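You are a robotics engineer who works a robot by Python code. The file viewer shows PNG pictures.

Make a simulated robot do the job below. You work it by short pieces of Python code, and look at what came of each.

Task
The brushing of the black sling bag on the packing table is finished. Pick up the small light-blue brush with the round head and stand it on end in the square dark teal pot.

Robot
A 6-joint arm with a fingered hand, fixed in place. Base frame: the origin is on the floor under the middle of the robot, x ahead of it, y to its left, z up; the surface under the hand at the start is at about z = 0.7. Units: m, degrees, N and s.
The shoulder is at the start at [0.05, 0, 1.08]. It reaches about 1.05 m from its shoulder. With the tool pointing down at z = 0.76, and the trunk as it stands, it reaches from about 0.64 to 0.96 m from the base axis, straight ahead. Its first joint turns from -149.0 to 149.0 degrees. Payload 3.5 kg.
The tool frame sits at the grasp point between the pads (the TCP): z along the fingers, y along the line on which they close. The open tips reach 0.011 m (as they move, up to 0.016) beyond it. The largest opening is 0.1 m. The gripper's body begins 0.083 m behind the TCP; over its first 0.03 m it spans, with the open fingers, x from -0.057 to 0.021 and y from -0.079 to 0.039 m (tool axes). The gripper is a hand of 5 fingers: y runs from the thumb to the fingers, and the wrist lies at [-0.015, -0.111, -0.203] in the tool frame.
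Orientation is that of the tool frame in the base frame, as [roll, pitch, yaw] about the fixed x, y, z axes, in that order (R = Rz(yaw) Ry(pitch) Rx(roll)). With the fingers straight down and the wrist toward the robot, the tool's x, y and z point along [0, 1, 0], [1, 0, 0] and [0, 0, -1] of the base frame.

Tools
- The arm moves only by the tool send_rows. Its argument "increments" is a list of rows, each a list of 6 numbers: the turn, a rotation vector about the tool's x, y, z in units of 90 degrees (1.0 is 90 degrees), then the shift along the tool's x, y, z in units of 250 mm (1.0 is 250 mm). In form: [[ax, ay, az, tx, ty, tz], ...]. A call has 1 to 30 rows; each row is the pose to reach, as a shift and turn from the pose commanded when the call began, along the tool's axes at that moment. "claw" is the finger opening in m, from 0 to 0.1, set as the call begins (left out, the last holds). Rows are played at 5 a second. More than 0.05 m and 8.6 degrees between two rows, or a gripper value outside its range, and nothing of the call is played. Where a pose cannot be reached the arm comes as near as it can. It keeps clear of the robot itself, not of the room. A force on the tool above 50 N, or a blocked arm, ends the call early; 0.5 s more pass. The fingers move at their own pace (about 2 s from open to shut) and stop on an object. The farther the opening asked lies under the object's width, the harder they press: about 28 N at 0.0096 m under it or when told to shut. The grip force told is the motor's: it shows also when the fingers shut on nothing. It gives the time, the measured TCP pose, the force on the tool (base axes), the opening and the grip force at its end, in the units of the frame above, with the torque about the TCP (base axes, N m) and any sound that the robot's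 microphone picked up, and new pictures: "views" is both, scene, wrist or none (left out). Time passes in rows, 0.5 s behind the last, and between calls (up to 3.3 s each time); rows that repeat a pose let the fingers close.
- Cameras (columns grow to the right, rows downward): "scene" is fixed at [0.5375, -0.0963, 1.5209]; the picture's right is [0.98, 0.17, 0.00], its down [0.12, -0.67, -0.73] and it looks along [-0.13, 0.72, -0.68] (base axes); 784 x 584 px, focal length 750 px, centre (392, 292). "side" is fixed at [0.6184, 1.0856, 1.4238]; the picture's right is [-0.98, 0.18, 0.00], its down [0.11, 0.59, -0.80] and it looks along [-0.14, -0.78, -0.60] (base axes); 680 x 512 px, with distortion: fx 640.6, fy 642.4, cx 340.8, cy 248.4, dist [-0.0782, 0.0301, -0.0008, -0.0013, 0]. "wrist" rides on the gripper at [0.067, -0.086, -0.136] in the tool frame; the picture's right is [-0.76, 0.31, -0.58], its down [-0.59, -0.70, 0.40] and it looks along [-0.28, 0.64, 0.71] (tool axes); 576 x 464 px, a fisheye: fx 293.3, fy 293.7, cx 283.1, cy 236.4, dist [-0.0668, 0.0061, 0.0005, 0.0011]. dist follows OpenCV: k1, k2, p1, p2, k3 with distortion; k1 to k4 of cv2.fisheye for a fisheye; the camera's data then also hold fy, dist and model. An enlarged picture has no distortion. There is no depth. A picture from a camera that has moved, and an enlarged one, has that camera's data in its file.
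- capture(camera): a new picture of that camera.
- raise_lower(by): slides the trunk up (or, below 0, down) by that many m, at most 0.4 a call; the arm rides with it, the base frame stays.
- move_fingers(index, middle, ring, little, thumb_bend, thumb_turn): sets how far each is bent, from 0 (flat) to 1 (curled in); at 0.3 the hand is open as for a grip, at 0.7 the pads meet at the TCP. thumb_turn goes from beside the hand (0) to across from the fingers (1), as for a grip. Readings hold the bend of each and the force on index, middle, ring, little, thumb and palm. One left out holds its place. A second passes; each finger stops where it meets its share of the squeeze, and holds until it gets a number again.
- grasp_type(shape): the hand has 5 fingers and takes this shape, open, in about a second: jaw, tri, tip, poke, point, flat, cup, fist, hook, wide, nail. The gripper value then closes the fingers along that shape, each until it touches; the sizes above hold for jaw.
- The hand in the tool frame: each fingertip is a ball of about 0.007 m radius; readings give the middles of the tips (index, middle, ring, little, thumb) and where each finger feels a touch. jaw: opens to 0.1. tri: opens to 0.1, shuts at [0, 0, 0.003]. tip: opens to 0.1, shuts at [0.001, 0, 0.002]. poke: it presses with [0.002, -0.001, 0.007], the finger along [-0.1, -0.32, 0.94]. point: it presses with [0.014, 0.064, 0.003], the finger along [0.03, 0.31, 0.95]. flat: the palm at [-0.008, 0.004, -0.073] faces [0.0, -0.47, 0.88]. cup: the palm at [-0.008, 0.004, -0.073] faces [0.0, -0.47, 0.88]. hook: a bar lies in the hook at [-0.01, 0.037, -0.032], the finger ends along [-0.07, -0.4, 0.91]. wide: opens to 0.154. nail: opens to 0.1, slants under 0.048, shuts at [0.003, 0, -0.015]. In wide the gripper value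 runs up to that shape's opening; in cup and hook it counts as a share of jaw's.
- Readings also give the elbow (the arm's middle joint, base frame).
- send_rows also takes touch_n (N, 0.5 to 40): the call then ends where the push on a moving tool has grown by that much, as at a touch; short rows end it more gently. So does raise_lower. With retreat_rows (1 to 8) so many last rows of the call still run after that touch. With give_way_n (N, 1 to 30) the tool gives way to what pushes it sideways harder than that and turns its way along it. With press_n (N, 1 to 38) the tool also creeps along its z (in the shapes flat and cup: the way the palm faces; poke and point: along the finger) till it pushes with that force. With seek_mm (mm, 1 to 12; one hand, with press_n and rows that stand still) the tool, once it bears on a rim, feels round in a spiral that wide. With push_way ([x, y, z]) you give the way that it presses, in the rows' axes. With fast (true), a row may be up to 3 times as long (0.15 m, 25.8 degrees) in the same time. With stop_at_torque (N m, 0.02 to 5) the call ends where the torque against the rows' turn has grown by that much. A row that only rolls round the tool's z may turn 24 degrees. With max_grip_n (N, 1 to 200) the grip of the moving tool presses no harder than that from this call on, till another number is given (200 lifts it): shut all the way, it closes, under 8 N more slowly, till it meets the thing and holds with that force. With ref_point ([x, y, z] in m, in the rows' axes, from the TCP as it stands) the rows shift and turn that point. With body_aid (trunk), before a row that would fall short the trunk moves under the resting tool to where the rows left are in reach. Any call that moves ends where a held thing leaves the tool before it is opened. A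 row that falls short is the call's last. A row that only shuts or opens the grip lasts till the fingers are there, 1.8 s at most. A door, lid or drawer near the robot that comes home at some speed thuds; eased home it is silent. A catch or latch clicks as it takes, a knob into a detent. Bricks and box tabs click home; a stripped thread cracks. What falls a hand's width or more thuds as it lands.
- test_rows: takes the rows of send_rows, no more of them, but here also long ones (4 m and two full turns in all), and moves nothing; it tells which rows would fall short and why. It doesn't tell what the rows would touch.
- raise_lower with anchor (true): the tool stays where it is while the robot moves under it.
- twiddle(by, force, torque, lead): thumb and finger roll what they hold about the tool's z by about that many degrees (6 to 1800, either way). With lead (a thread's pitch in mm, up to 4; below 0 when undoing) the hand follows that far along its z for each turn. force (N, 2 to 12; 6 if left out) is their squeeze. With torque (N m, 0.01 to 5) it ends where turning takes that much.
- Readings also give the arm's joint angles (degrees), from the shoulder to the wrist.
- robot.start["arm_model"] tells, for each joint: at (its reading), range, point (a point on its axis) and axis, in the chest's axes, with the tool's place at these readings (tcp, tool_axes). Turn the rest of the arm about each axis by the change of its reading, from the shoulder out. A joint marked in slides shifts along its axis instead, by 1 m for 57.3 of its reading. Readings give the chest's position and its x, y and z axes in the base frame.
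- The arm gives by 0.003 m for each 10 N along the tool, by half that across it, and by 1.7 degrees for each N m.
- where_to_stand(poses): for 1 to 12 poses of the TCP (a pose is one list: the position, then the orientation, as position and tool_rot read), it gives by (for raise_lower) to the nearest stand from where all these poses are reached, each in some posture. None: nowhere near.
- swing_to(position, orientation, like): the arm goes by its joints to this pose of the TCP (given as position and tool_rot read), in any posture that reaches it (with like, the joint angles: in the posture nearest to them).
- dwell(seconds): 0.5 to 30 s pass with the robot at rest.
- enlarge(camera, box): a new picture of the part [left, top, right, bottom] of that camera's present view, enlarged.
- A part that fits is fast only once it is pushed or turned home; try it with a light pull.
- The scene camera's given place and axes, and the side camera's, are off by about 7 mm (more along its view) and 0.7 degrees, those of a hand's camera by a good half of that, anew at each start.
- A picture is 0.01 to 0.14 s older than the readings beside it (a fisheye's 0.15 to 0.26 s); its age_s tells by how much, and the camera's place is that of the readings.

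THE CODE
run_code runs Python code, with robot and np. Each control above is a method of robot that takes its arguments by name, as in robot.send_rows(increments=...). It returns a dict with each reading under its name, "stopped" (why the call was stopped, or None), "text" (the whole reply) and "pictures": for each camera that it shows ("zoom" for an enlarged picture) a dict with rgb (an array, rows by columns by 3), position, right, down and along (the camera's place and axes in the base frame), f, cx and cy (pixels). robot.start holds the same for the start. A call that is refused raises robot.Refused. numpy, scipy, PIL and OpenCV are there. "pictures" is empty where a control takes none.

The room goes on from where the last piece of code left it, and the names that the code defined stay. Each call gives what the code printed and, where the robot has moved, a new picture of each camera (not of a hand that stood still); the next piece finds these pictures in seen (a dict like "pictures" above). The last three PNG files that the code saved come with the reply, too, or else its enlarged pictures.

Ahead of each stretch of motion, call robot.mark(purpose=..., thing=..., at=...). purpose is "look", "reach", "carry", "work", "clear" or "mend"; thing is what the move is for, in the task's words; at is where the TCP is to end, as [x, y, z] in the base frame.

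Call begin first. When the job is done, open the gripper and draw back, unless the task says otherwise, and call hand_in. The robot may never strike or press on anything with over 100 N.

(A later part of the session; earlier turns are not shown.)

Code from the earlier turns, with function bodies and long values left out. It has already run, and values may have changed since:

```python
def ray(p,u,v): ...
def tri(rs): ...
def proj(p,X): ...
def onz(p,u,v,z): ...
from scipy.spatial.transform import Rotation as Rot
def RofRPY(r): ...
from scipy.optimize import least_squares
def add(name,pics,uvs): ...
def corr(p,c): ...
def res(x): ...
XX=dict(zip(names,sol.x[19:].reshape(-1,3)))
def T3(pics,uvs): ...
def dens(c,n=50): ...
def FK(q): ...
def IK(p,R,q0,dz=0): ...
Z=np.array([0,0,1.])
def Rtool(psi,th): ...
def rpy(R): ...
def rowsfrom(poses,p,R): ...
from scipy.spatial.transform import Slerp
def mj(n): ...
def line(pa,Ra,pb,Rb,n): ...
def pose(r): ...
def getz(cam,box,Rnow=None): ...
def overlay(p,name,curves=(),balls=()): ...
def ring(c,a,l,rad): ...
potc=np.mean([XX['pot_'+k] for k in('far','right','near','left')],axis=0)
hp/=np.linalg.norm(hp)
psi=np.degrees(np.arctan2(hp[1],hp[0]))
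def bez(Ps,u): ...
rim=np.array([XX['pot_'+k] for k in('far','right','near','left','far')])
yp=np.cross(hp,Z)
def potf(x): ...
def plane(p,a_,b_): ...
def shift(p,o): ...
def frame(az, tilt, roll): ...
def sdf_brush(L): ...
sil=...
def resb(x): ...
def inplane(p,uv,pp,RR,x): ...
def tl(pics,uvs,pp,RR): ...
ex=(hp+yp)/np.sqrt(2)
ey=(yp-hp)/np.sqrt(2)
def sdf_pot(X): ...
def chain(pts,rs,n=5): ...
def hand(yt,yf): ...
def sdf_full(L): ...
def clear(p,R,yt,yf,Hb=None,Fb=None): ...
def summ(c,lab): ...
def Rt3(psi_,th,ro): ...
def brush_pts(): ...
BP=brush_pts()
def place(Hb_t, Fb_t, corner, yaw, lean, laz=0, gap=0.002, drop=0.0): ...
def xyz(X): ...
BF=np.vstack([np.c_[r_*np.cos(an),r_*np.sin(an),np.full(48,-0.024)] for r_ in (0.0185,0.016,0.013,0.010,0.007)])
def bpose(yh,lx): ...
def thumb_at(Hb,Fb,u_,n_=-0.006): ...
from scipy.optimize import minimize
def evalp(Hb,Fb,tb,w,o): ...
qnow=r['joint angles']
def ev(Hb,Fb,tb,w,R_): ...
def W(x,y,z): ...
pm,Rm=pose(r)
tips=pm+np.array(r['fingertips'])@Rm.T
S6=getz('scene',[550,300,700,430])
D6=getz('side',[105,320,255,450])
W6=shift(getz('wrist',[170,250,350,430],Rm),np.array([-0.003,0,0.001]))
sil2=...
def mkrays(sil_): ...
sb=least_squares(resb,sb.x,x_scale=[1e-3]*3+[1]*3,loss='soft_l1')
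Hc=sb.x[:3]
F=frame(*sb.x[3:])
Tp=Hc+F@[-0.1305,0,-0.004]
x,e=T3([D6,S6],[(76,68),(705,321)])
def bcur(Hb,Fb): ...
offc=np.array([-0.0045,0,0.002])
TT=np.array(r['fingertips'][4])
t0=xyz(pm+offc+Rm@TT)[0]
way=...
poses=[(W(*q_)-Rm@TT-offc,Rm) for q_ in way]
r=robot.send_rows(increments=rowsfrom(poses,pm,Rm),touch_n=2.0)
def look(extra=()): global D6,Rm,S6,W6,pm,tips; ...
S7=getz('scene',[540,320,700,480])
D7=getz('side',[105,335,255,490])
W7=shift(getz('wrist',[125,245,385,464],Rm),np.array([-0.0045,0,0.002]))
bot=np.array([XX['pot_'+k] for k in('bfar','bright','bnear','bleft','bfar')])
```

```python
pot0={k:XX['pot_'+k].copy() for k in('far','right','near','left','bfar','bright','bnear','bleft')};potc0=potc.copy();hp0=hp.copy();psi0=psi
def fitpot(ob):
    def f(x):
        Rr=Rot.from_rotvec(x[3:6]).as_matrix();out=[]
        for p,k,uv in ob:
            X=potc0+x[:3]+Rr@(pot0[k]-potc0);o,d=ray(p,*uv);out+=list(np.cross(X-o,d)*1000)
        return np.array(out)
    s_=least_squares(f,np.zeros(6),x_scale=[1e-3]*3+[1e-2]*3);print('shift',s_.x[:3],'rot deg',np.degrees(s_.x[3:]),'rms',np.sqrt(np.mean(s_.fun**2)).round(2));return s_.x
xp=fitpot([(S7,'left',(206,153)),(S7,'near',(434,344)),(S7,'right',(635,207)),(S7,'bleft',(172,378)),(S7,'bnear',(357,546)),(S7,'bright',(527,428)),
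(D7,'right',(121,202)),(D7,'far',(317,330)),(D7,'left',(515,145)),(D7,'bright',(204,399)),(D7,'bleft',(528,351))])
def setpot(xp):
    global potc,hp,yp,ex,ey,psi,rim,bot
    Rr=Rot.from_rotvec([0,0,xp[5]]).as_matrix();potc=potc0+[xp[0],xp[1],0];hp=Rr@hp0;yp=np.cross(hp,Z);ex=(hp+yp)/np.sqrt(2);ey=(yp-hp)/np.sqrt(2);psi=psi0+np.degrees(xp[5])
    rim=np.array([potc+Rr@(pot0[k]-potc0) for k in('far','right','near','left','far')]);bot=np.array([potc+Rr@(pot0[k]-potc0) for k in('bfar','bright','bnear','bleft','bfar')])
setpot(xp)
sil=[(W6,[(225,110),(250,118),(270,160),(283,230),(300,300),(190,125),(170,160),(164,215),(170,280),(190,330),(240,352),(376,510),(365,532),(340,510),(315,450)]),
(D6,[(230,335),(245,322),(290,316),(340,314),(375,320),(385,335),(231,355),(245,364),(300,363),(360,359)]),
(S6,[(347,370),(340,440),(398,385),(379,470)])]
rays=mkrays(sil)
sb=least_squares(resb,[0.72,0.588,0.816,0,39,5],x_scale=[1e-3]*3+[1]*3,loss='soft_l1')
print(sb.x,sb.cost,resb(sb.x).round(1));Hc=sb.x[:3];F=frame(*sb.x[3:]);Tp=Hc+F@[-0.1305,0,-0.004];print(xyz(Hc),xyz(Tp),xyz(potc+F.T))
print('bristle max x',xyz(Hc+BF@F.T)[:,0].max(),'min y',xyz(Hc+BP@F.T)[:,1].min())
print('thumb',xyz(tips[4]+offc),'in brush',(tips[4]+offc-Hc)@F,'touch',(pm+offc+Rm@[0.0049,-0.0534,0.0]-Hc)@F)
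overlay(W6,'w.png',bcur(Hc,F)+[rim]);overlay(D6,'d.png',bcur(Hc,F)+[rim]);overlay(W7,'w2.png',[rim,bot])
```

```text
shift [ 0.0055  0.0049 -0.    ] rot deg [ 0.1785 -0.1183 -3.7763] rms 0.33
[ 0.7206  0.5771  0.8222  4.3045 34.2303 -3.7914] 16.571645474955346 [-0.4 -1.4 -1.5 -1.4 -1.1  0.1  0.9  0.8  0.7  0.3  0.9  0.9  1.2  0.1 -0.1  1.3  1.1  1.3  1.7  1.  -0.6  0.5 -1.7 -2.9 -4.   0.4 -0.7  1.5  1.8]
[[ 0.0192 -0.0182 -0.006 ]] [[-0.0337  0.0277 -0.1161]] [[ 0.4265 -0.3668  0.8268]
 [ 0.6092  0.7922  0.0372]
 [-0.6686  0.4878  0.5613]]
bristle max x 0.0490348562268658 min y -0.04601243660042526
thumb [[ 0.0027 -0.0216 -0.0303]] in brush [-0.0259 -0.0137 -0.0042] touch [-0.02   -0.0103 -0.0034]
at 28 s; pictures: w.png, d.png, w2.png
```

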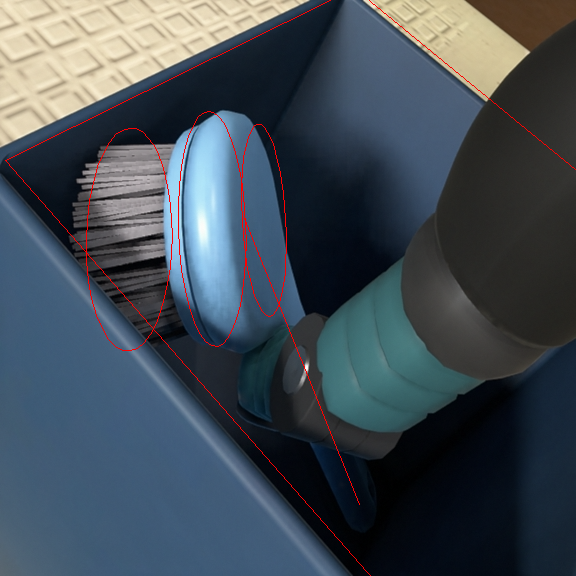

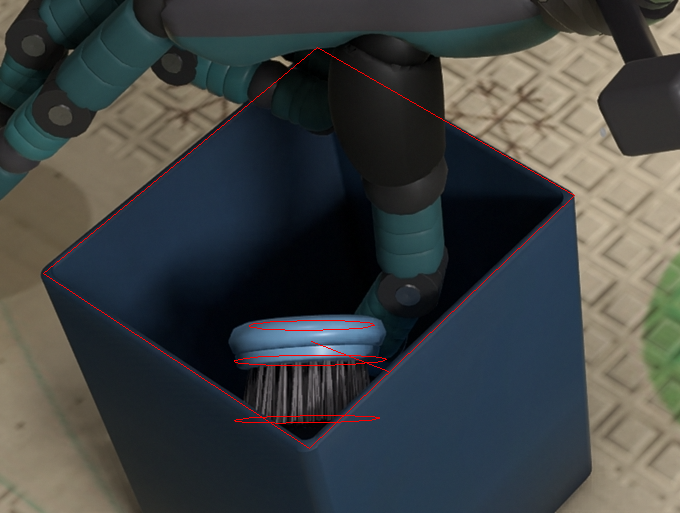

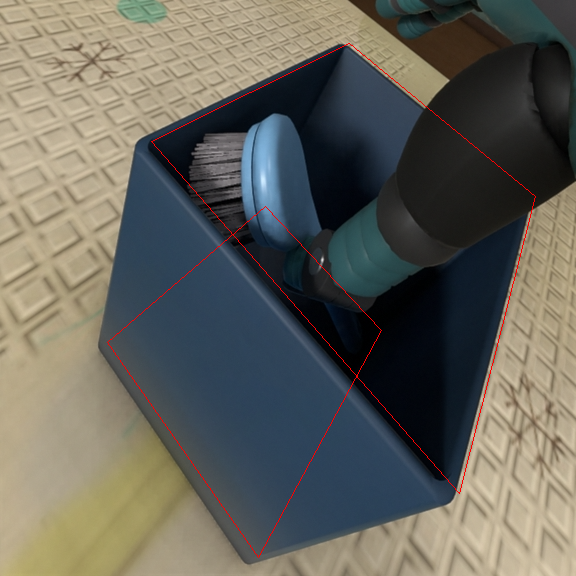

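```python
def pnp(p,pts):
    def f(c):
        q=corr(p,c);out=list(c[:3]/0.003)+list(c[3:]/np.radians(0.7))
        for X,uv in pts:
            o,d=ray(q,*uv);out+=list(np.cross(X-o,d)/0.0008)
        return np.array(out)
    s_=least_squares(f,np.zeros(6),x_scale=[1e-3]*3+[1e-2]*3);print(s_.x[:3],np.degrees(s_.x[3:]),s_.cost);return s_.x
cw=pnp(W7,[(rim[0],(139,146)),(rim[1],(345,46)),(rim[3],(450,494)),(bot[0],(101,346)),(bot[3],(249,561))])
W6c=corr(W6,cw)
sil[0]=(W6c,sil[0][1]);rays=mkrays(sil)
sb=least_squares(resb,sb.x,x_scale=[1e-3]*3+[1]*3,loss='soft_l1')
print(sb.x,sb.cost,resb(sb.x).round(1));Hc=sb.x[:3];F=frame(*sb.x[3:]);Tp=Hc+F@[-0.1305,0,-0.004];print(xyz(Hc),xyz(Tp),xyz(potc+F.T))
print('bristle max x',xyz(Hc+BF@F.T)[:,0].max(),'min y',xyz(Hc+BP@F.T)[:,1].min())
x,e=T3([D6,W6c],[(408,296),(298,368)]);print('thumb IP disc',Rm.T@(x-pm-offc),e)
print('thumb',xyz(tips[4]+offc),'in brush',(tips[4]+offc-Hc)@F)
overlay(W6c,'w.png',bcur(Hc,F)+[rim],[tips[4]+offc]);overlay(D6,'d.png',bcur(Hc,F)+[rim]);overlay(corr(W7,cw),'w2.png',[rim,bot])
```

```text
[-0.     -0.0013  0.0012] [-0.2382 -0.1305 -0.078 ] 1.5691972215010608
[ 0.7211  0.5755  0.8226  5.1812 35.2899 -2.3627] 5.001760176433725 [ 0.1 -0.3 -0.5 -0.8 -0.6 -0.2  0.3  0.2  0.1 -0.1  0.7 -0.2  0.   0.5 -0.   0.5 -0.1  0.2  0.5 -0.3 -0.3  0.1 -0.7 -1.3 -2.3  0.8 -0.3  0.7  1.3]
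[[ 0.0185 -0.0167 -0.0056]] [[-0.0368  0.0296 -0.1145]] [[ 0.4437 -0.3699  0.8162]
 [ 0.614   0.789   0.0238]
 [-0.6528  0.4906  0.5772]]
bristle max x 0.048160529988831996 min y -0.04451759122991649
thumb IP disc [ 0.0066 -0.0586 -0.0219] [0.3, 0.3]
thumb [[ 0.0027 -0.0216 -0.0303]] in brush [-0.0253 -0.0142 -0.0063]
at 28 s; pictures: w.png, d.png, w2.png
```

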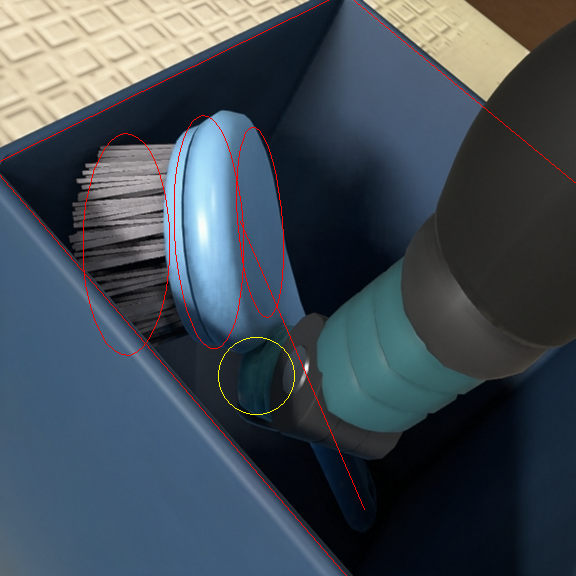

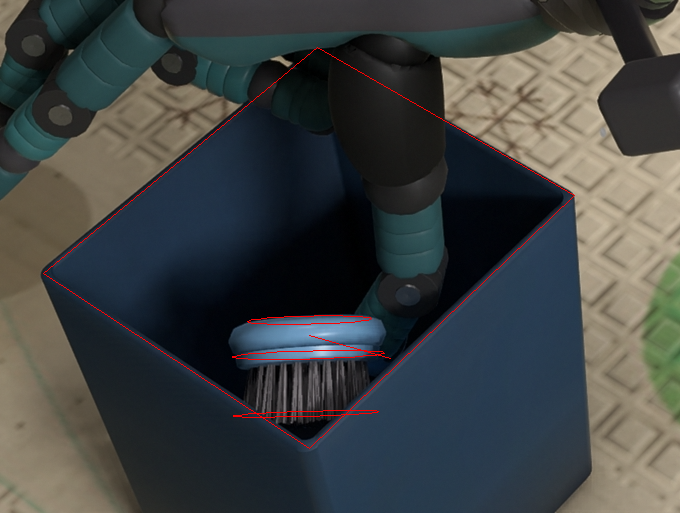

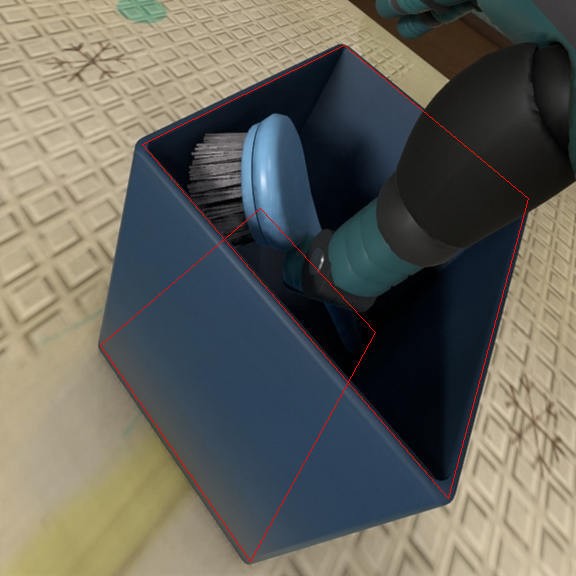

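```python
TT=np.array(r['fingertips'][4])
way=[(0.0005,-0.0225,-0.032),(-0.0025,-0.0235,-0.0345),(-0.006,-0.024,-0.036),(-0.011,-0.024,-0.034),(-0.015,-0.023,-0.026),(-0.016,-0.022,-0.013),(-0.014,-0.022,0.001),(-0.012,-0.022,0.010)]
poses=[(W(*q_)-Rm@TT-offc,Rm) for q_ in way]
for p_,R_ in poses:
    cp,cb_,lab=clear(p_+offc,R_,-0.058,0.056,Hc,F);print(round(1000*cp.min(),1),lab[cp.argmin()],round(1000*cb_.min(),1))
Rh=Rt3(psi,-12,0);phv=potc+0.012*hp+0.024*Z-offc
poses2=line(poses[-1][0],Rm,phv,Rh,9)
print([(round(1000*clear(p_+offc,R_,-0.058,0.056)[0].min(),1),round(1000*clear(p_+offc,R_,-0.032,0.03)[0].min(),1)) for p_,R_ in poses2])
print(IK(phv,Rh,qnow).round(1))
r=robot.send_rows(increments=rowsfrom(poses,pm,Rm));print(r['stopped'],r['force'],r['finger forces'])
if r['stopped'] is None:
    p_,R_=pose(r)
    r=robot.send_rows(increments=rowsfrom(line(p_,R_,phv,Rh,9),p_,R_),claw=0.046);print(r['text'])
look(bcur(Hc,F))
```

```text
10.6 T 1.8
9.5 T 5.3
9.0 T 8.1
9.1 T 11.4
10.5 T 14.3
12.3 T 15.0
17.0 T 17.3
20.3 T 20.4
[(np.float64(19.4), np.float64(34.6)), (np.float64(17.1), np.float64(32.4)), (np.float64(14.0), np.float64(29.3)), (np.float64(11.5), np.float64(26.1)), (np.float64(10.5), np.float64(24.2)), (np.float64(11.2), np.float64(23.7)), (np.float64(12.6), np.float64(20.3)), (np.float64(13.0), np.float64(18.2)), (np.float64(11.9), np.float64(17.5))]
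[-41.8  87.5  -0.   15.8 -19.9 -53.5  52.4]
None [0.3, 0.5, -1.2] [0.0, 0.1, 0.0, 0.1, 0.1, 0.0]
clock: 32.1
position: [0.7246, 0.5623, 0.8494]
tool_rot: [179.5, -11.9, 90.5]
force: [0.9, -1.6, -1.3]
ft_torque: [-0.02, -0.01, 0.0]
gripper_width: 0.0454
grip_force: 0.0
shape: tri
bend: [0.52, 0.52, 0.94, 0.96, 0.52, 1.0]
finger forces: [0.0, 0.0, 0.1, 0.1, 0.0, 0.1]
fingertips: [[0.0093, 0.0301, 0.0034], [-0.0086, 0.0291, 0.0046], [-0.0244, -0.0171, -0.0412], [-0.0332, -0.0162, -0.0496], [-0.0003, -0.0295, 0.0033]]
joint angles: [-41.8, 87.4, 0.0, 15.8, -20.1, -53.1, 52.6]
elbow: [0.5376, 0.4373, 1.0493]
joints allow a turn about the tool's z of: [30.0, -90.0]
trunk travel left (down, up): [-0.575, 0.135]
chest position: [-0.0001, 0.0028, 1.0798]
chest axes: [[1.0, 0.0, 0.0006], [0.0, 1.0, -0.0018], [-0.0006, 0.0018, 1.0]]
thumb [[-0.0122 -0.0293  0.0197]]
at 32 s; pictures: scene, wrist, side, s.png, d.png, w.png
```

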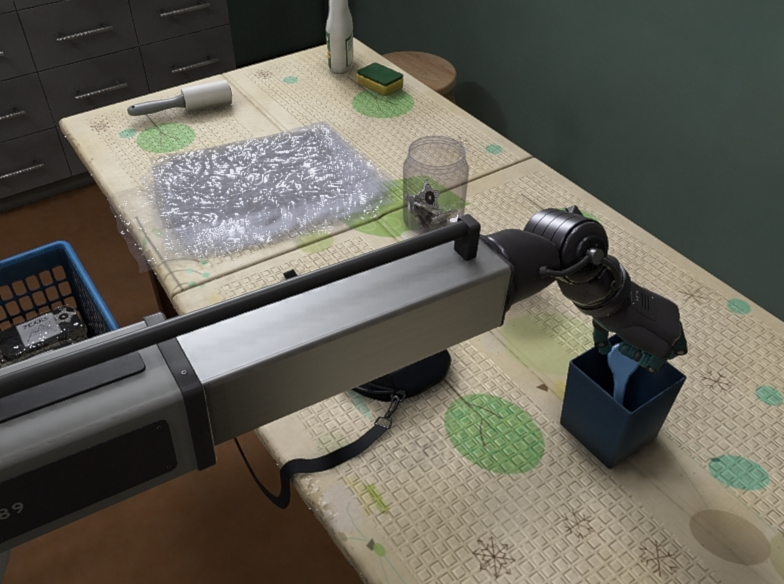

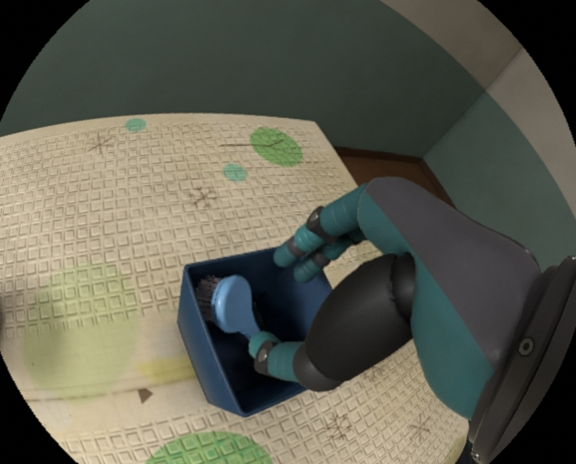

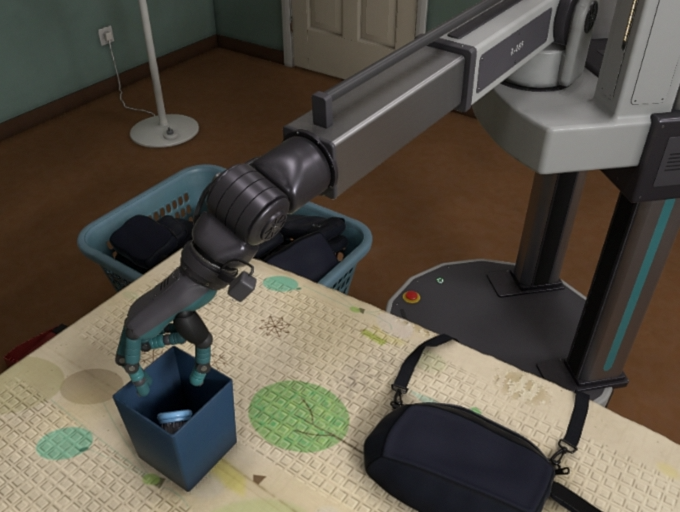

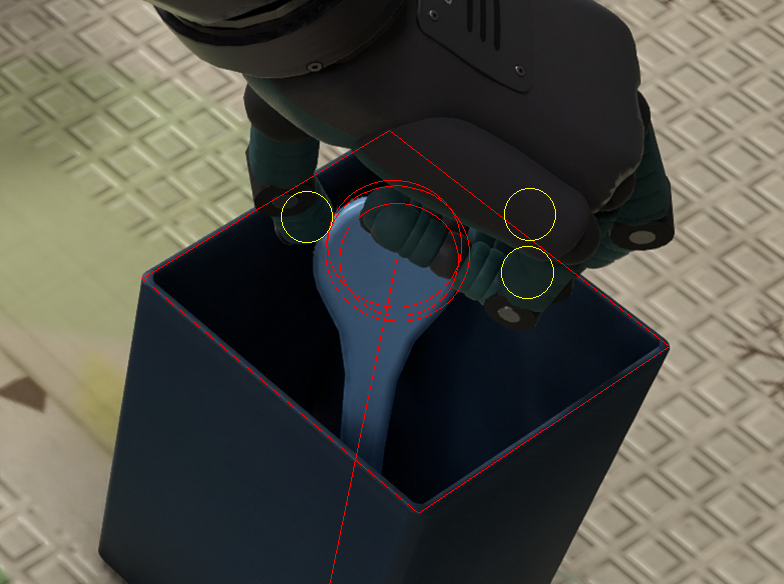

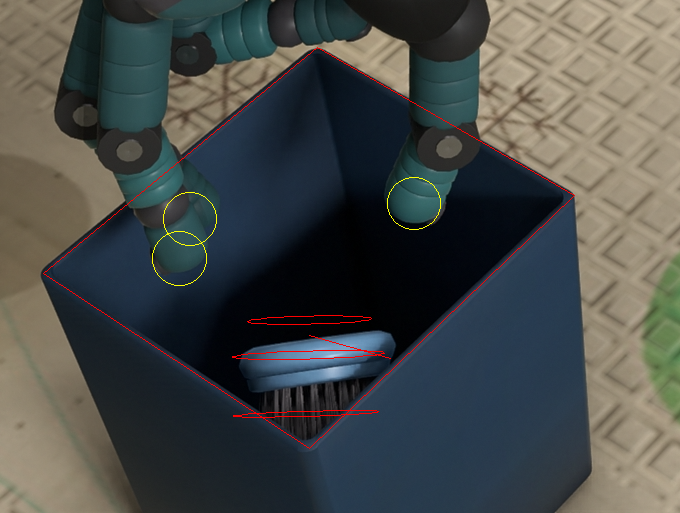

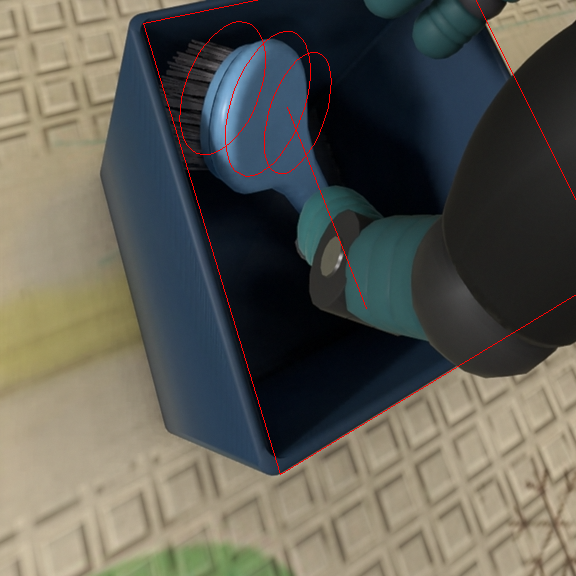

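```python
cw=pnp(W6,[(rim[0],(134,19)),(rim[3],(272,470)),(bot[0],(102,173)),(bot[3],(168,431))])
W6c=corr(W6,cw)
sil=[(W6c,[(265,40),(290,48),(305,75),(308,130),(322,180),(240,45),(212,75),(201,120),(210,170),(235,190),(275,192),(297,212)]),
(D6,[(239,360),(250,347),(300,338),(350,333),(380,332),(395,345),(246,380),(255,391),(310,384),(360,377)]),
(S6,[(313,260),(320,290),(335,320),(343,380),(341,440),(450,300),(425,325),(400,370),(385,420),(382,470)])]
rays=mkrays(sil)
sb=least_squares(resb,[0.718,0.577,0.816,0,39,8],x_scale=[1e-3]*3+[1]*3,loss='soft_l1')
print(sb.x,sb.cost,resb(sb.x).round(1));Hc=sb.x[:3];F=frame(*sb.x[3:]);Tp=Hc+F@[-0.1305,0,-0.004];print('h,lat,z',potf(Hc),potf(Tp),xyz(Tp))
print('bristle max x',xyz(Hc+BF@F.T)[:,0].max(),'min y',xyz(Hc+BP@F.T)[:,1].min())
overlay(W6c,'w.png',bcur(Hc,F)+[rim],[tips[4]+offc]);overlay(D6,'d.png',bcur(Hc,F)+[rim]);overlay(S6,'s.png',bcur(Hc,F)+[rim])
x,e=T3([D6,S6],[(416,198),(303,220)]);print('thumb',x-tips[4],e)
for u0 in (0,-0.004,-0.008):
  for n0 in (-0.003,-0.006):
    c0=Hc+F@[u0,0,n0]
    def g(o,det=False):
        R_=Rt3(psi+o[0],o[1],o[2]);p_=c0-0.004*R_[:,2]+o[3]*1e-3*R_[:,1]
        cp,cb_,lab=clear(p_,R_,-0.0295,0.0295,Hc,F);mis=np.degrees(np.arccos(R_[:,1]@F[:,1]))
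        if det: return round(mis),summ(cp,lab),summ(cb_,lab)
        return -min(cp.min(),cb_.min()+0.001)+1e-3*max(0,mis-14)*0.3
    for th in (-25,-15,-5):
        o=minimize(lambda o:g([o[0],th,o[1],o[2]]),[0,0,0],method='Nelder-Mead',options=dict(initial_simplex=np.vstack([np.zeros(3),np.diag([5,5,1.5])]),xatol=0.2,fatol=1e-5)).x
        print(u0,n0,th,o.round(1),str(g([o[0],th,o[1],o[2]],True)).replace('np.float64',''))
```

```text
[-0.0008 -0.0013  0.0001] [-0.3336 -0.2891  0.0089] 1.383711874066897
[ 0.7195  0.5776  0.8174 -0.0561 38.0545 -1.5211] 2.645345889876691 [-0.3 -0.3 -0.  -0.3 -0.1  0.   0.6 -0.  -0.5  0.2  1.  -0.   0.9  0.3  0.2  0.  -0.4 -0.3 -0.5  0.2 -0.2 -0.3 -0.1 -0.1 -0.   0.8 -0.1  0.4 -0.4  0.4 -0.3
  1.1]
h,lat,z [ 0.0271 -0.0003 -0.0108] [-0.0502 -0.0001 -0.116 ] [[-0.0356  0.0354 -0.116 ]]
bristle max x 0.04782387470299698 min y -0.047865420981295835
thumb [-0.0054 -0.0016  0.0022] [0.3, 0.3]
0 -0.003 -25 [-14.1  11.7   0.3] (14, {'T': (-4.8), 'I': (-4.8), 'M': (5.3), 'R': (15.7), 'L': (16.7)}, {'T': (2.6), 'I': (3.9), 'M': (4.4), 'R': (34.4), 'L': (48.1)})
0 -0.003 -15 [11.8  1.1 -8.1] (13, {'T': (-3.3), 'I': (-3.3), 'M': (0.2), 'R': (28.2), 'L': (25.7)}, {'T': (11.8), 'I': (-4.3), 'M': (-3.8), 'R': (31.9), 'L': (49.0)})
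0 -0.003 -5 [-12.9   7.7   2.4] (14, {'T': (-5.7), 'I': (-5.7), 'M': (3.7), 'R': (27.8), 'L': (34.5)}, {'T': (0.3), 'I': (6.0), 'M': (7.4), 'R': (35.3), 'L': (50.4)})
0 -0.006 -25 [-2.5 -4.6  2.9] (5, {'T': (-8.1), 'I': (-8.1), 'M': (1.7), 'R': (21.8), 'L': (20.1)}, {'T': (-0.2), 'I': (6.7), 'M': (6.5), 'R': (33.2), 'L': (46.1)})
0 -0.006 -15 [ 10.7 -12.6   4.9] (14, {'T': (-5.3), 'I': (-4.8), 'M': (-5.3), 'R': (28.7), 'L': (26.2)}, {'T': (-2.2), 'I': (8.6), 'M': (8.4), 'R': (32.7), 'L': (47.1)})
0 -0.006 -5 [3.1 2.7 1.8] (6, {'T': (-5.5), 'I': (-5.5), 'M': (-5.5), 'R': (25.7), 'L': (32.7)}, {'T': (0.8), 'I': (5.6), 'M': (5.4), 'R': (29.9), 'L': (45.6)})
-0.004 -0.003 -25 [-1.5 13.1 -6.4] (14, {'T': (-2.0), 'I': (-2.0), 'M': (1.9), 'R': (13.2), 'L': (11.0)}, {'T': (10.0), 'I': (-3.1), 'M': (-0.5), 'R': (31.8), 'L': (47.3)})
-0.004 -0.003 -15 [ 1.2 12.2 -6.7] (14, {'T': (-2.8), 'I': (-2.8), 'M': (-0.4), 'R': (21.1), 'L': (20.8)}, {'T': (10.3), 'I': (-3.7), 'M': (-0.8), 'R': (31.6), 'L': (48.7)})
-0.004 -0.003 -5 [-6.6 12.4 -2.6] (14, {'T': (-4.9), 'I': (-5.0), 'M': (0.5), 'R': (24.7), 'L': (29.5)}, {'T': (5.0), 'I': (1.1), 'M': (3.6), 'R': (32.5), 'L': (49.2)})
-0.004 -0.006 -25 [ 1.8 11.7 -7.5] (14, {'T': (-3.4), 'I': (-3.4), 'M': (-0.8), 'R': (14.4), 'L': (11.0)}, {'T': (10.2), 'I': (-4.4), 'M': (-1.7), 'R': (28.5), 'L': (44.3)})
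-0.004 -0.006 -15 [ 9.8  4.5 -7.4] (13, {'T': (-4.1), 'I': (-4.1), 'M': (-2.6), 'R': (24.5), 'L': (21.7)}, {'T': (10.5), 'I': (-5.1), 'M': (-2.1), 'R': (28.5), 'L': (45.7)})
-0.004 -0.006 -5 [ 5.3 -1.2  3.8] (6, {'T': (-5.8), 'I': (-5.7), 'M': (-5.8), 'R': (25.5), 'L': (29.7)}, {'T': (-0.7), 'I': (6.9), 'M': (7.9), 'R': (30.1), 'L': (45.7)})
-0.008 -0.003 -25 [-3.6 13.9 -5.5] (14, {'T': (-0.8), 'I': (-0.8), 'M': (3.1), 'R': (9.3), 'L': (7.3)}, {'T': (8.9), 'I': (-1.8), 'M': (2.8), 'R': (32.5), 'L': (47.5)})
-0.008 -0.003 -15 [ 1.1 12.1 -6. ] (14, {'T': (-1.6), 'I': (-1.6), 'M': (-0.4), 'R': (17.3), 'L': (17.2)}, {'T': (9.7), 'I': (-2.6), 'M': (2.0), 'R': (31.8), 'L': (48.7)})
-0.008 -0.003 -5 [ 5.5  9.8 -7. ] (13, {'T': (-2.9), 'I': (-3.3), 'M': (-1.6), 'R': (25.1), 'L': (26.6)}, {'T': (11.1), 'I': (-4.3), 'M': (0.6), 'R': (30.3), 'L': (48.2)})
-0.008 -0.006 -25 [-0.8 13.  -6.7] (14, {'T': (-2.2), 'I': (-2.2), 'M': (0.3), 'R': (10.4), 'L': (7.4)}, {'T': (9.3), 'I': (-3.1), 'M': (1.5), 'R': (29.2), 'L': (44.5)})
-0.008 -0.006 -15 [ 3.2 11.5 -7. ] (14, {'T': (-3.1), 'I': (-3.1), 'M': (-2.7), 'R': (18.3), 'L': (17.4)}, {'T': (9.9), 'I': (-4.1), 'M': (0.9), 'R': (28.5), 'L': (45.6)})
-0.008 -0.006 -5 [ 6.1 10.2 -8.6] (14, {'T': (-5.1), 'I': (-4.7), 'M': (-3.7), 'R': (26.6), 'L': (27.1)}, {'T': (11.5), 'I': (-5.9), 'M': (-0.8), 'R': (27.2), 'L': (45.4)})
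at 32 s; pictures: w.png, d.png, s.png
```

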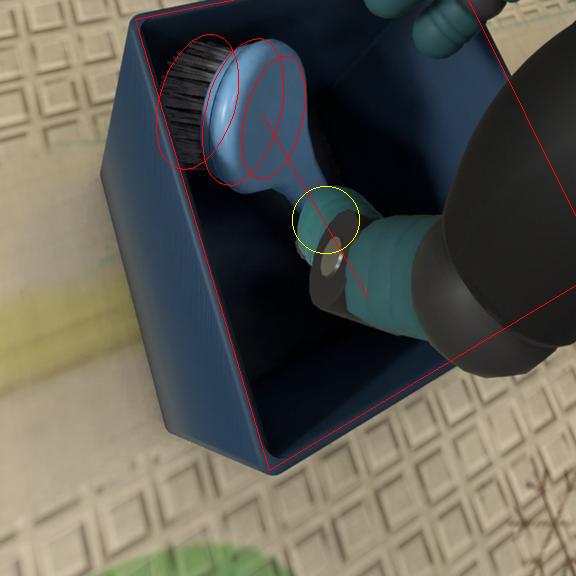

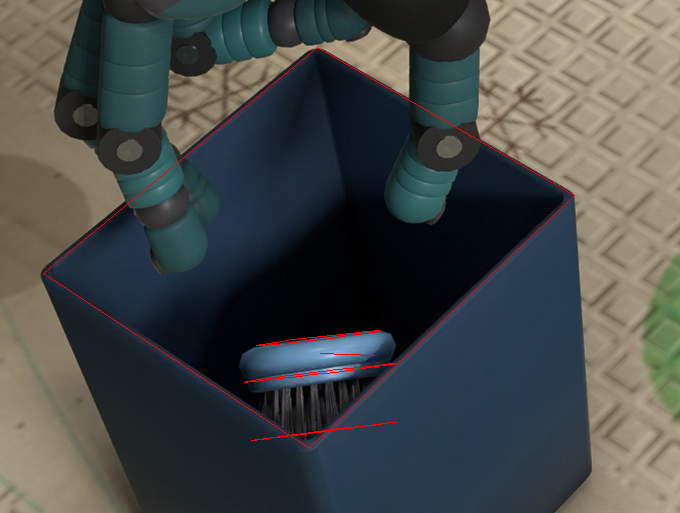

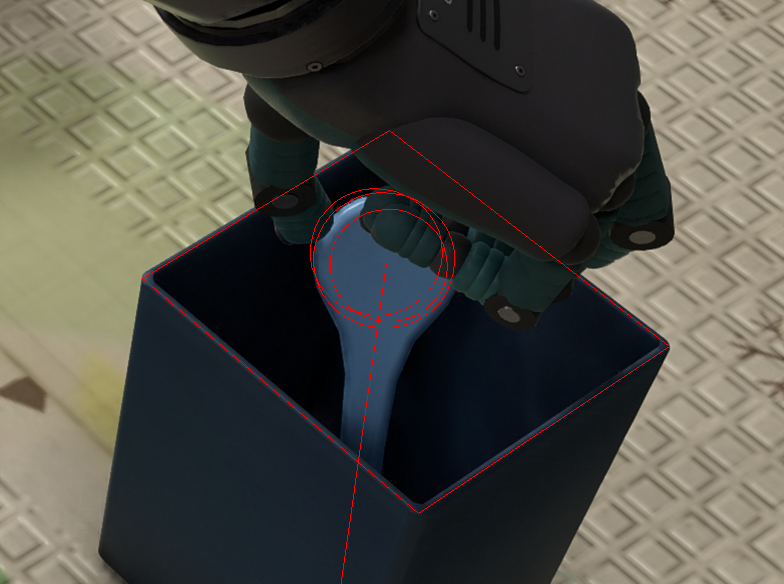

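```python
def contact_y(p_,R_,Hb,Fb):
    out=[]
    for x_,z_,sg in ((0,0.003,-1),(0.0087,0.004,1),(-0.008,0.004,1)):
        ys=np.arange(0.035,0.0,-0.0005);d=sdf_full((p_+np.c_[np.full(len(ys),x_),sg*ys,np.full(len(ys),z_)]@R_.T-Hb)@Fb)-0.006
        out.append(sg*ys[np.argmax(d<0)] if (d<0).any() else np.nan)
    return np.array(out)
res_=[]
for u0 in (-0.018,-0.022,-0.026):
  for th in (-15,-10,-5,0,5):
    c0=Hc+F@[u0,0,-0.005];best=None
    for dps in (-8,-4,0,4):
      for ro in (0,4,8,12):
        for oy in (-0.002,0,0.002):
            R_=Rt3(psi+dps,th,ro);p_=c0-0.004*R_[:,2]+oy*R_[:,1];cy=contact_y(p_,R_,Hc,F)
            g=np.nanmax(np.abs(cy))+0.004
            cp,cb_,lab=clear(p_,R_,-g,g,Hc,F);sc=min(cp.min(),cb_.min()+0.001)
            if best is None or sc>best[0]: best=(sc,dps,ro,oy,g,cy,p_,R_,summ(cp,lab),summ(cb_,lab))
    sc,dps,ro,oy,g,cy,p_,R_=best[:8]
    Fb_t=R_.T@F;Hb_t=R_.T@(Hc-p_);bb=[]
    for yaw in range(-30,31,10):
        for laz in (-20,0,20):
            pp,RR,Hb,Fb=place(Hb_t,Fb_t,0,yaw,6,laz,gap=0.002);cp,cb_,lab=clear(pp,RR,-g,g,Hb,Fb);bb.append((round(1000*cp.min(),1),yaw,laz,summ(cp,lab)))
    print(u0,th,'|',round(1000*sc,1),dps,ro,oy,'g',round(g,4),cy,'slide',IK(p_-offc,R_,qnow)[3].round(1),'| rel',str(max(bb,key=lambda b:b[0])).replace('np.float64',''))
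```

```text
-0.018 -15 | 1.2 -4 12 -0.002 g 0.0255 [-0.02    0.0215  0.0165] slide 17.5 | rel ((-5.1), 20, 20, {'T': (-5.1), 'I': (2.0), 'M': (2.9), 'R': (4.8), 'L': (-3.4)})
-0.018 -10 | -0.1 -4 12 -0.002 g 0.025 [-0.0205  0.021   0.0165] slide 18.2 | rel ((0.1), 10, 20, {'T': (0.3), 'I': (0.1), 'M': (2.4), 'R': (4.0), 'L': (0.1)})
-0.018 -5 | -1.6 -4 12 -0.002 g 0.0245 [-0.0205  0.0205  0.0165] slide 19.0 | rel ((0.2), 10, 20, {'T': (0.4), 'I': (0.2), 'M': (4.2), 'R': (8.5), 'L': (5.2)})
-0.018 0 | -3.3 4 0 0.002 g 0.024 [-0.02   0.02   0.012] slide 17.8 | rel ((-1.6), 10, 20, {'T': (-1.0), 'I': (-1.6), 'M': (8.8), 'R': (17.9), 'L': (15.2)})
-0.018 5 | -5.0 4 0 0.002 g 0.0245 [-0.0205  0.02    0.012 ] slide 18.4 | rel ((-2.3), 10, 0, {'T': (-2.3), 'I': (-2.3), 'M': (8.6), 'R': (21.7), 'L': (21.3)})
-0.022 -15 | 2.8 0 4 0.002 g 0.022 [-0.018  0.017  0.011] slide 16.5 | rel ((-5.4), 20, 20, {'T': (-5.4), 'I': (3.0), 'M': (3.5), 'R': (5.7), 'L': (-5.2)})
-0.022 -10 | 2.3 -4 8 0 g 0.0215 [-0.0175  0.0165  0.013 ] slide 17.7 | rel ((-1.2), 10, 0, {'T': (0.8), 'I': (1.8), 'M': (2.7), 'R': (3.5), 'L': (-1.2)})
-0.022 -5 | 0.6 0 4 0 g 0.0215 [-0.0165  0.0175  0.013 ] slide 17.7 | rel ((-0.2), 0, 20, {'T': (5.3), 'I': (-0.2), 'M': (6.1), 'R': (6.1), 'L': (1.3)})
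-0.022 0 | -1.0 0 4 0 g 0.021 [-0.0165  0.017   0.0125] slide 18.4 | rel ((-0.1), 0, 20, {'T': (4.8), 'I': (-0.1), 'M': (5.6), 'R': (9.8), 'L': (5.9)})
-0.022 5 | -2.7 0 4 0 g 0.0205 [-0.0165  0.0165  0.0125] slide 19.1 | rel ((0.1), 0, 20, {'T': (4.4), 'I': (0.1), 'M': (5.1), 'R': (13.8), 'L': (11.2)})
-0.026 -15 | 2.9 0 0 0.002 g 0.02 [-0.016   0.0145  0.01  ] slide 15.9 | rel ((-7.0), 10, -20, {'T': (-0.5), 'I': (2.9), 'M': (2.9), 'R': (1.2), 'L': (-7.0)})
-0.026 -10 | 3.5 0 4 0.002 g 0.0205 [-0.0165  0.0125  0.01  ] slide 17.0 | rel ((-3.3), 10, 0, {'T': (0.7), 'I': (1.4), 'M': (2.7), 'R': (2.2), 'L': (-3.3)})
-0.026 -5 | 2.5 -4 8 0 g 0.019 [-0.015   0.0115  0.0125] slide 18.3 | rel ((0.8), 10, 20, {'T': (1.0), 'I': (3.5), 'M': (3.1), 'R': (3.7), 'L': (0.8)})
-0.026 0 | 0.5 -8 12 -0.002 g 0.019 [-0.0145  0.012   0.015 ] slide 19.8 | rel ((1.4), 0, -20, {'T': (5.6), 'I': (2.4), 'M': (4.7), 'R': (4.5), 'L': (1.4)})
-0.026 5 | -1.3 -8 12 -0.002 g 0.019 [-0.015   0.0115  0.0145] slide 20.7 | rel ((2.3), 0, 20, {'T': (5.5), 'I': (2.3), 'M': (4.0), 'R': (6.7), 'L': (5.2)})
at 32 s; pictures: none, as the robot has not moved
```

```python
offc=np.array([-0.005,-0.0015,0.002])
Rn=Rt3(psi-2,-6,5);c0=Hc+F@[-0.025,0,-0.005];pn=c0-0.004*Rn[:,2]+0.0015*Rn[:,1]
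print(potf(pn),contact_y(pn,Rn,Hc,F))
pa=pm+offc
ctrlp=[pa,potc+0.002*hp+0.008*Z,pn-0.012*hp+0.012*Z,pn]
sl=Slerp([0,1],Rot.from_matrix([Rm,Rn]))
poses=[(bez(ctrlp,u),sl(min(1,1.5*u)).as_matrix()) for u in mj(10)]
for p_,R_ in poses:
    cp,cb_,lab=clear(p_,R_,-0.0205,0.0195,Hc,F);print(potf(p_),round(1000*cp.min(),1),lab[cp.argmin()],round(1000*cb_.min(),1),lab[cb_.argmin()])
rows=rowsfrom([(p_-offc,R_) for p_,R_ in poses],pm,Rm)
tt=robot.test_rows(increments=rows)['text'];print(tt)
okc=min(min(clear(p_,R_,-0.0205,0.0195,Hc,F)[0].min(),clear(p_,R_,-0.0205,0.0195,Hc,F)[1].min()) for p_,R_ in poses)
if 'every row is in reach' in tt and okc>0.001:
    robot.mark(purpose='mend',thing='small light-blue brush, gripped anew under its head',at=[float(v) for v in pn-offc])
    r=robot.send_rows(increments=rows,claw=0.026);print(r['text'],pn-offc)
    look(bcur(Hc,F))
```

```text
[ 0.0151  0.0016 -0.0297] [-0.0165  0.0125  0.0105]
[ 0.0096 -0.0003  0.0221] 21.5 I 20.3 I
[ 0.0081 -0.0002  0.0186] 19.8 I 18.4 I
[ 0.0063 -0.      0.0127] 17.6 I 15.2 I
[0.0051 0.0004 0.0047] 16.3 I 10.7 I
[ 0.0051  0.0008 -0.0045] 12.8 M 5.4 I
[ 0.0065  0.0012 -0.0134] 8.0 M 1.3 I
[ 0.0091  0.0015 -0.0208] 5.2 M 0.7 I
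[ 0.012   0.0016 -0.0259] 4.4 M 1.8 I
[ 0.0142  0.0016 -0.0288] 3.0 I 2.2 I
[ 0.0151  0.0016 -0.0297] 2.2 I 2.3 I
every row is in reach
fingertips at the last pose, as now bent (base frame): [[0.756, 0.576, 0.791], [0.754, 0.559, 0.789], [0.712, 0.54, 0.836], [0.714, 0.53, 0.843], [0.696, 0.569, 0.796]]
at 32 s; pictures: scene, wrist, side
```

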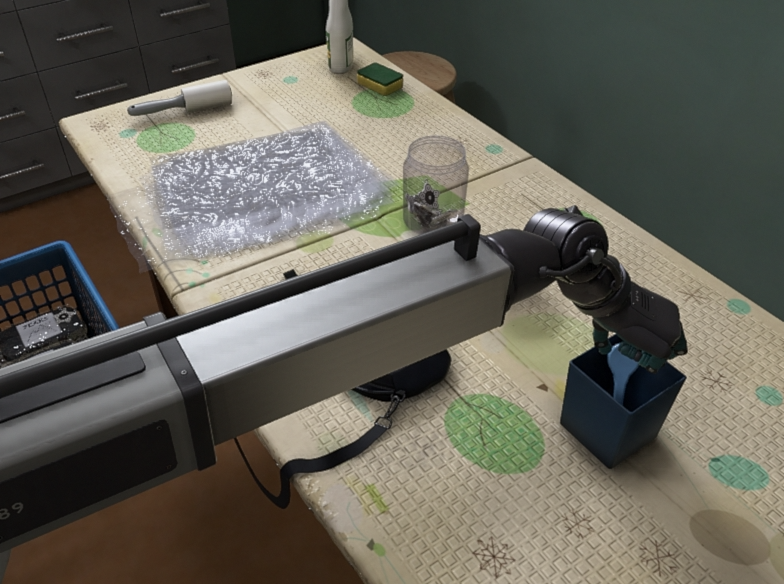

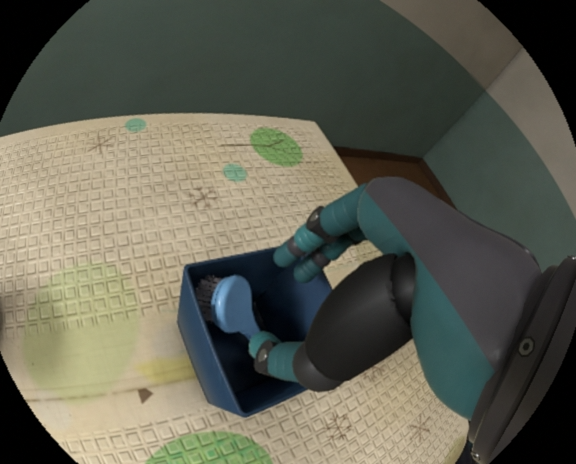

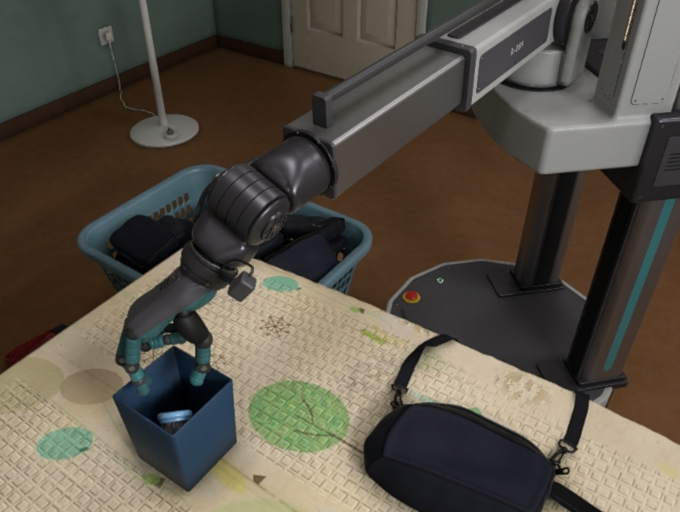

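```python
ctrlp=[pa,potc+0.002*hp+0.006*Z,pn-0.019*hp+0.008*Z+0.001*yp,pn]
poses=[(bez(ctrlp,u),sl(min(1,1.5*u)).as_matrix()) for u in mj(10)]
cl=[]
for p_,R_ in poses:
    cp,cb_,lab=clear(p_,R_,-0.0205,0.0195,Hc,F);cl.append(min(cp.min(),cb_.min()));print(potf(p_),round(1000*cp.min(),1),lab[cp.argmin()],round(1000*cb_.min(),1),lab[cb_.argmin()])
rows=rowsfrom([(p_-offc,R_) for p_,R_ in poses],pm,Rm)
if min(cl)>0.0018:
    robot.mark(purpose='mend',thing='small light-blue brush, gripped anew under its head',at=[float(v) for v in pn-offc])
    r=robot.send_rows(increments=rows,claw=0.026);print(r['text'],pn-offc)
    look(bcur(Hc,F))
```

```text
[ 0.0096 -0.0003  0.0219] 21.4 I 20.2 I
[ 0.0079 -0.0002  0.018 ] 19.6 I 18.1 I
[0.0056 0.0001 0.0115] 17.6 I 14.9 I
[0.0035 0.0006 0.0029] 16.3 M 10.9 I
[ 0.0025  0.0012 -0.0067] 9.7 M 6.6 I
[ 0.0034  0.0016 -0.0156] 4.6 M 3.8 I
[ 0.0063  0.0019 -0.0225] 2.4 M 3.2 I
[ 0.0103  0.0018 -0.0269] 2.9 M 3.1 I
[ 0.0138  0.0017 -0.0291] 3.2 I 2.5 I
[ 0.0151  0.0016 -0.0297] 2.2 I 2.3 I
clock: 34.5
position: [0.7254, 0.5685, 0.7977]
tool_rot: [-174.9, -5.9, 88.8]
force: [0.9, 0.4, -0.2]
ft_torque: [-0.02, -0.01, -0.01]
gripper_width: 0.0251
grip_force: 0.1
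shape: tri
bend: [0.59, 0.6, 0.93, 0.96, 0.6, 1.0]
finger forces: [0.2, 0.1, 0.0, 0.0, 0.0, 0.1]
fingertips: [[0.0092, 0.02, 0.0034], [-0.009, 0.0198, 0.0035], [-0.0244, -0.0171, -0.0412], [-0.0332, -0.0162, -0.0496], [0.0003, -0.0214, 0.0027]]
joint angles: [-42.3, 84.7, 0.0, 17.9, -20.5, -58.8, 52.1]
elbow: [0.5596, 0.4607, 1.0158]
joints allow a turn about the tool's z of: [10.0, -80.0]
trunk travel left (down, up): [-0.575, 0.135]
chest position: [-0.0001, 0.0029, 1.0798]
chest axes: [[1.0, 0.0, 0.0006], [0.0, 1.0, -0.0019], [-0.0006, 0.0019, 1.0]] [0.7266 0.5672 0.7965]
thumb [[-0.0026 -0.0272 -0.0292]]
at 35 s; pictures: scene, wrist, side, s.png, d.png, w.png
```

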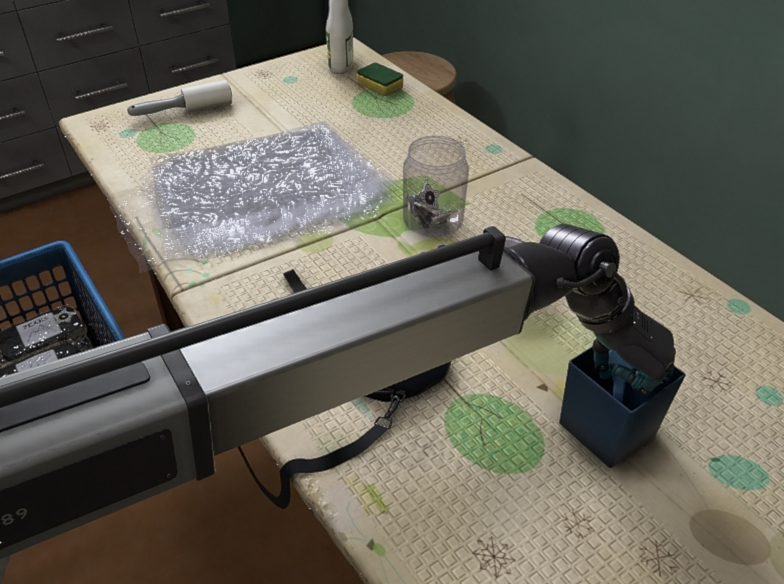

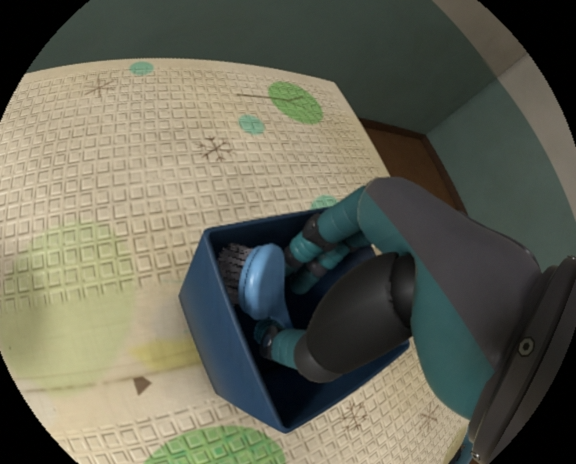

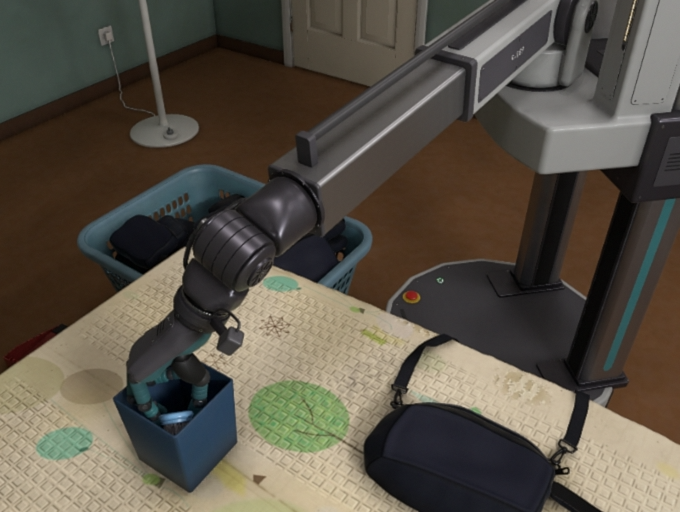

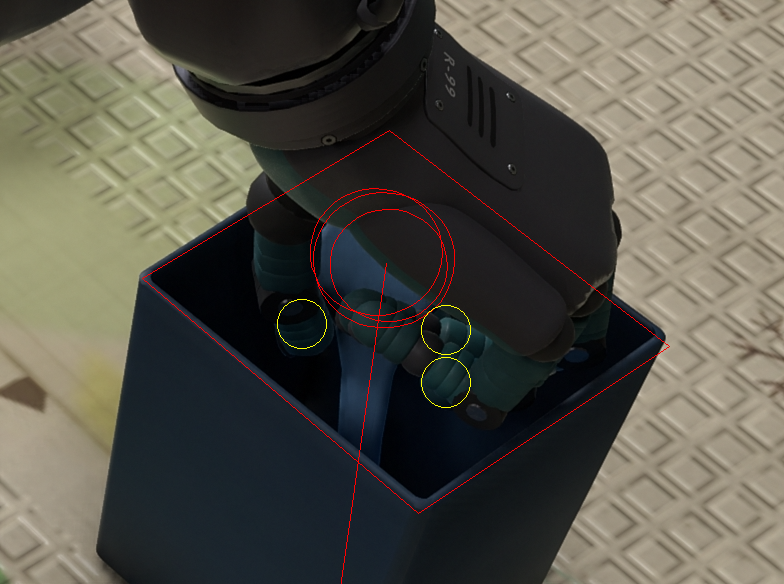

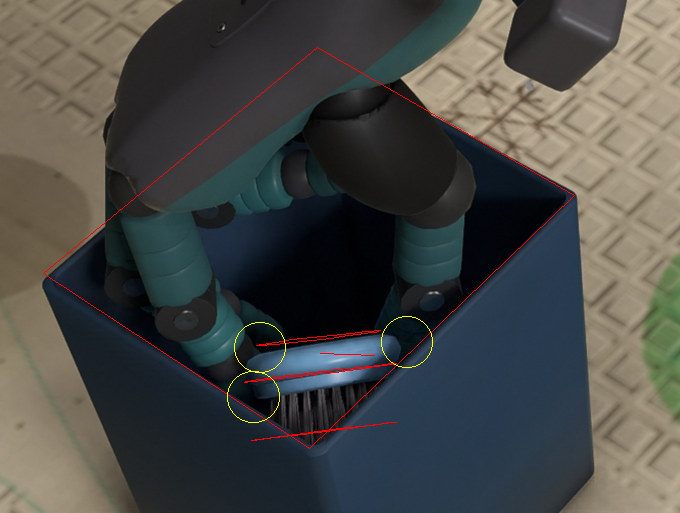

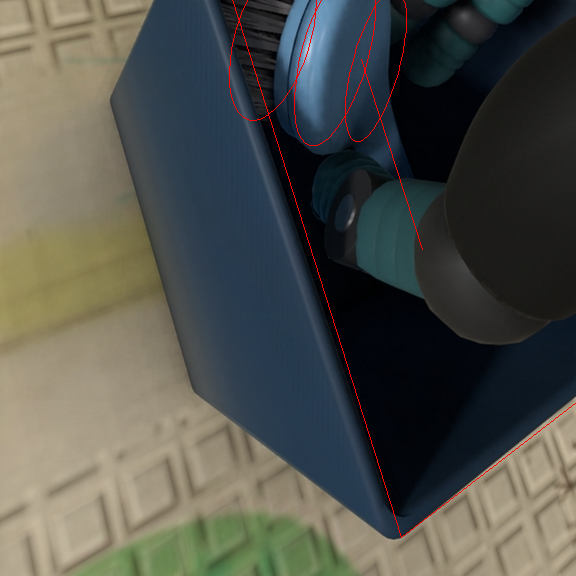

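```python
S7=getz('scene',[540,320,700,480]);D7=getz('side',[105,335,255,490]);W8=shift(getz('wrist',[195,215,345,375],Rm),offc)
overlay(S7,'s.png',[rim,bot]);overlay(D7,'d.png',[rim,bot]);overlay(W8,'w.png',[rim]+bcur(Hc,F),tips[[0,1,4]]+offc)
print((tips[[0,1,4]]+offc-Hc)@F)
```

```text
[[-0.0182  0.0204 -0.0128]
 [-0.0309  0.02    0.0002]
 [-0.0205 -0.0208 -0.0033]]
at 35 s; pictures: s.png, d.png, w.png
```

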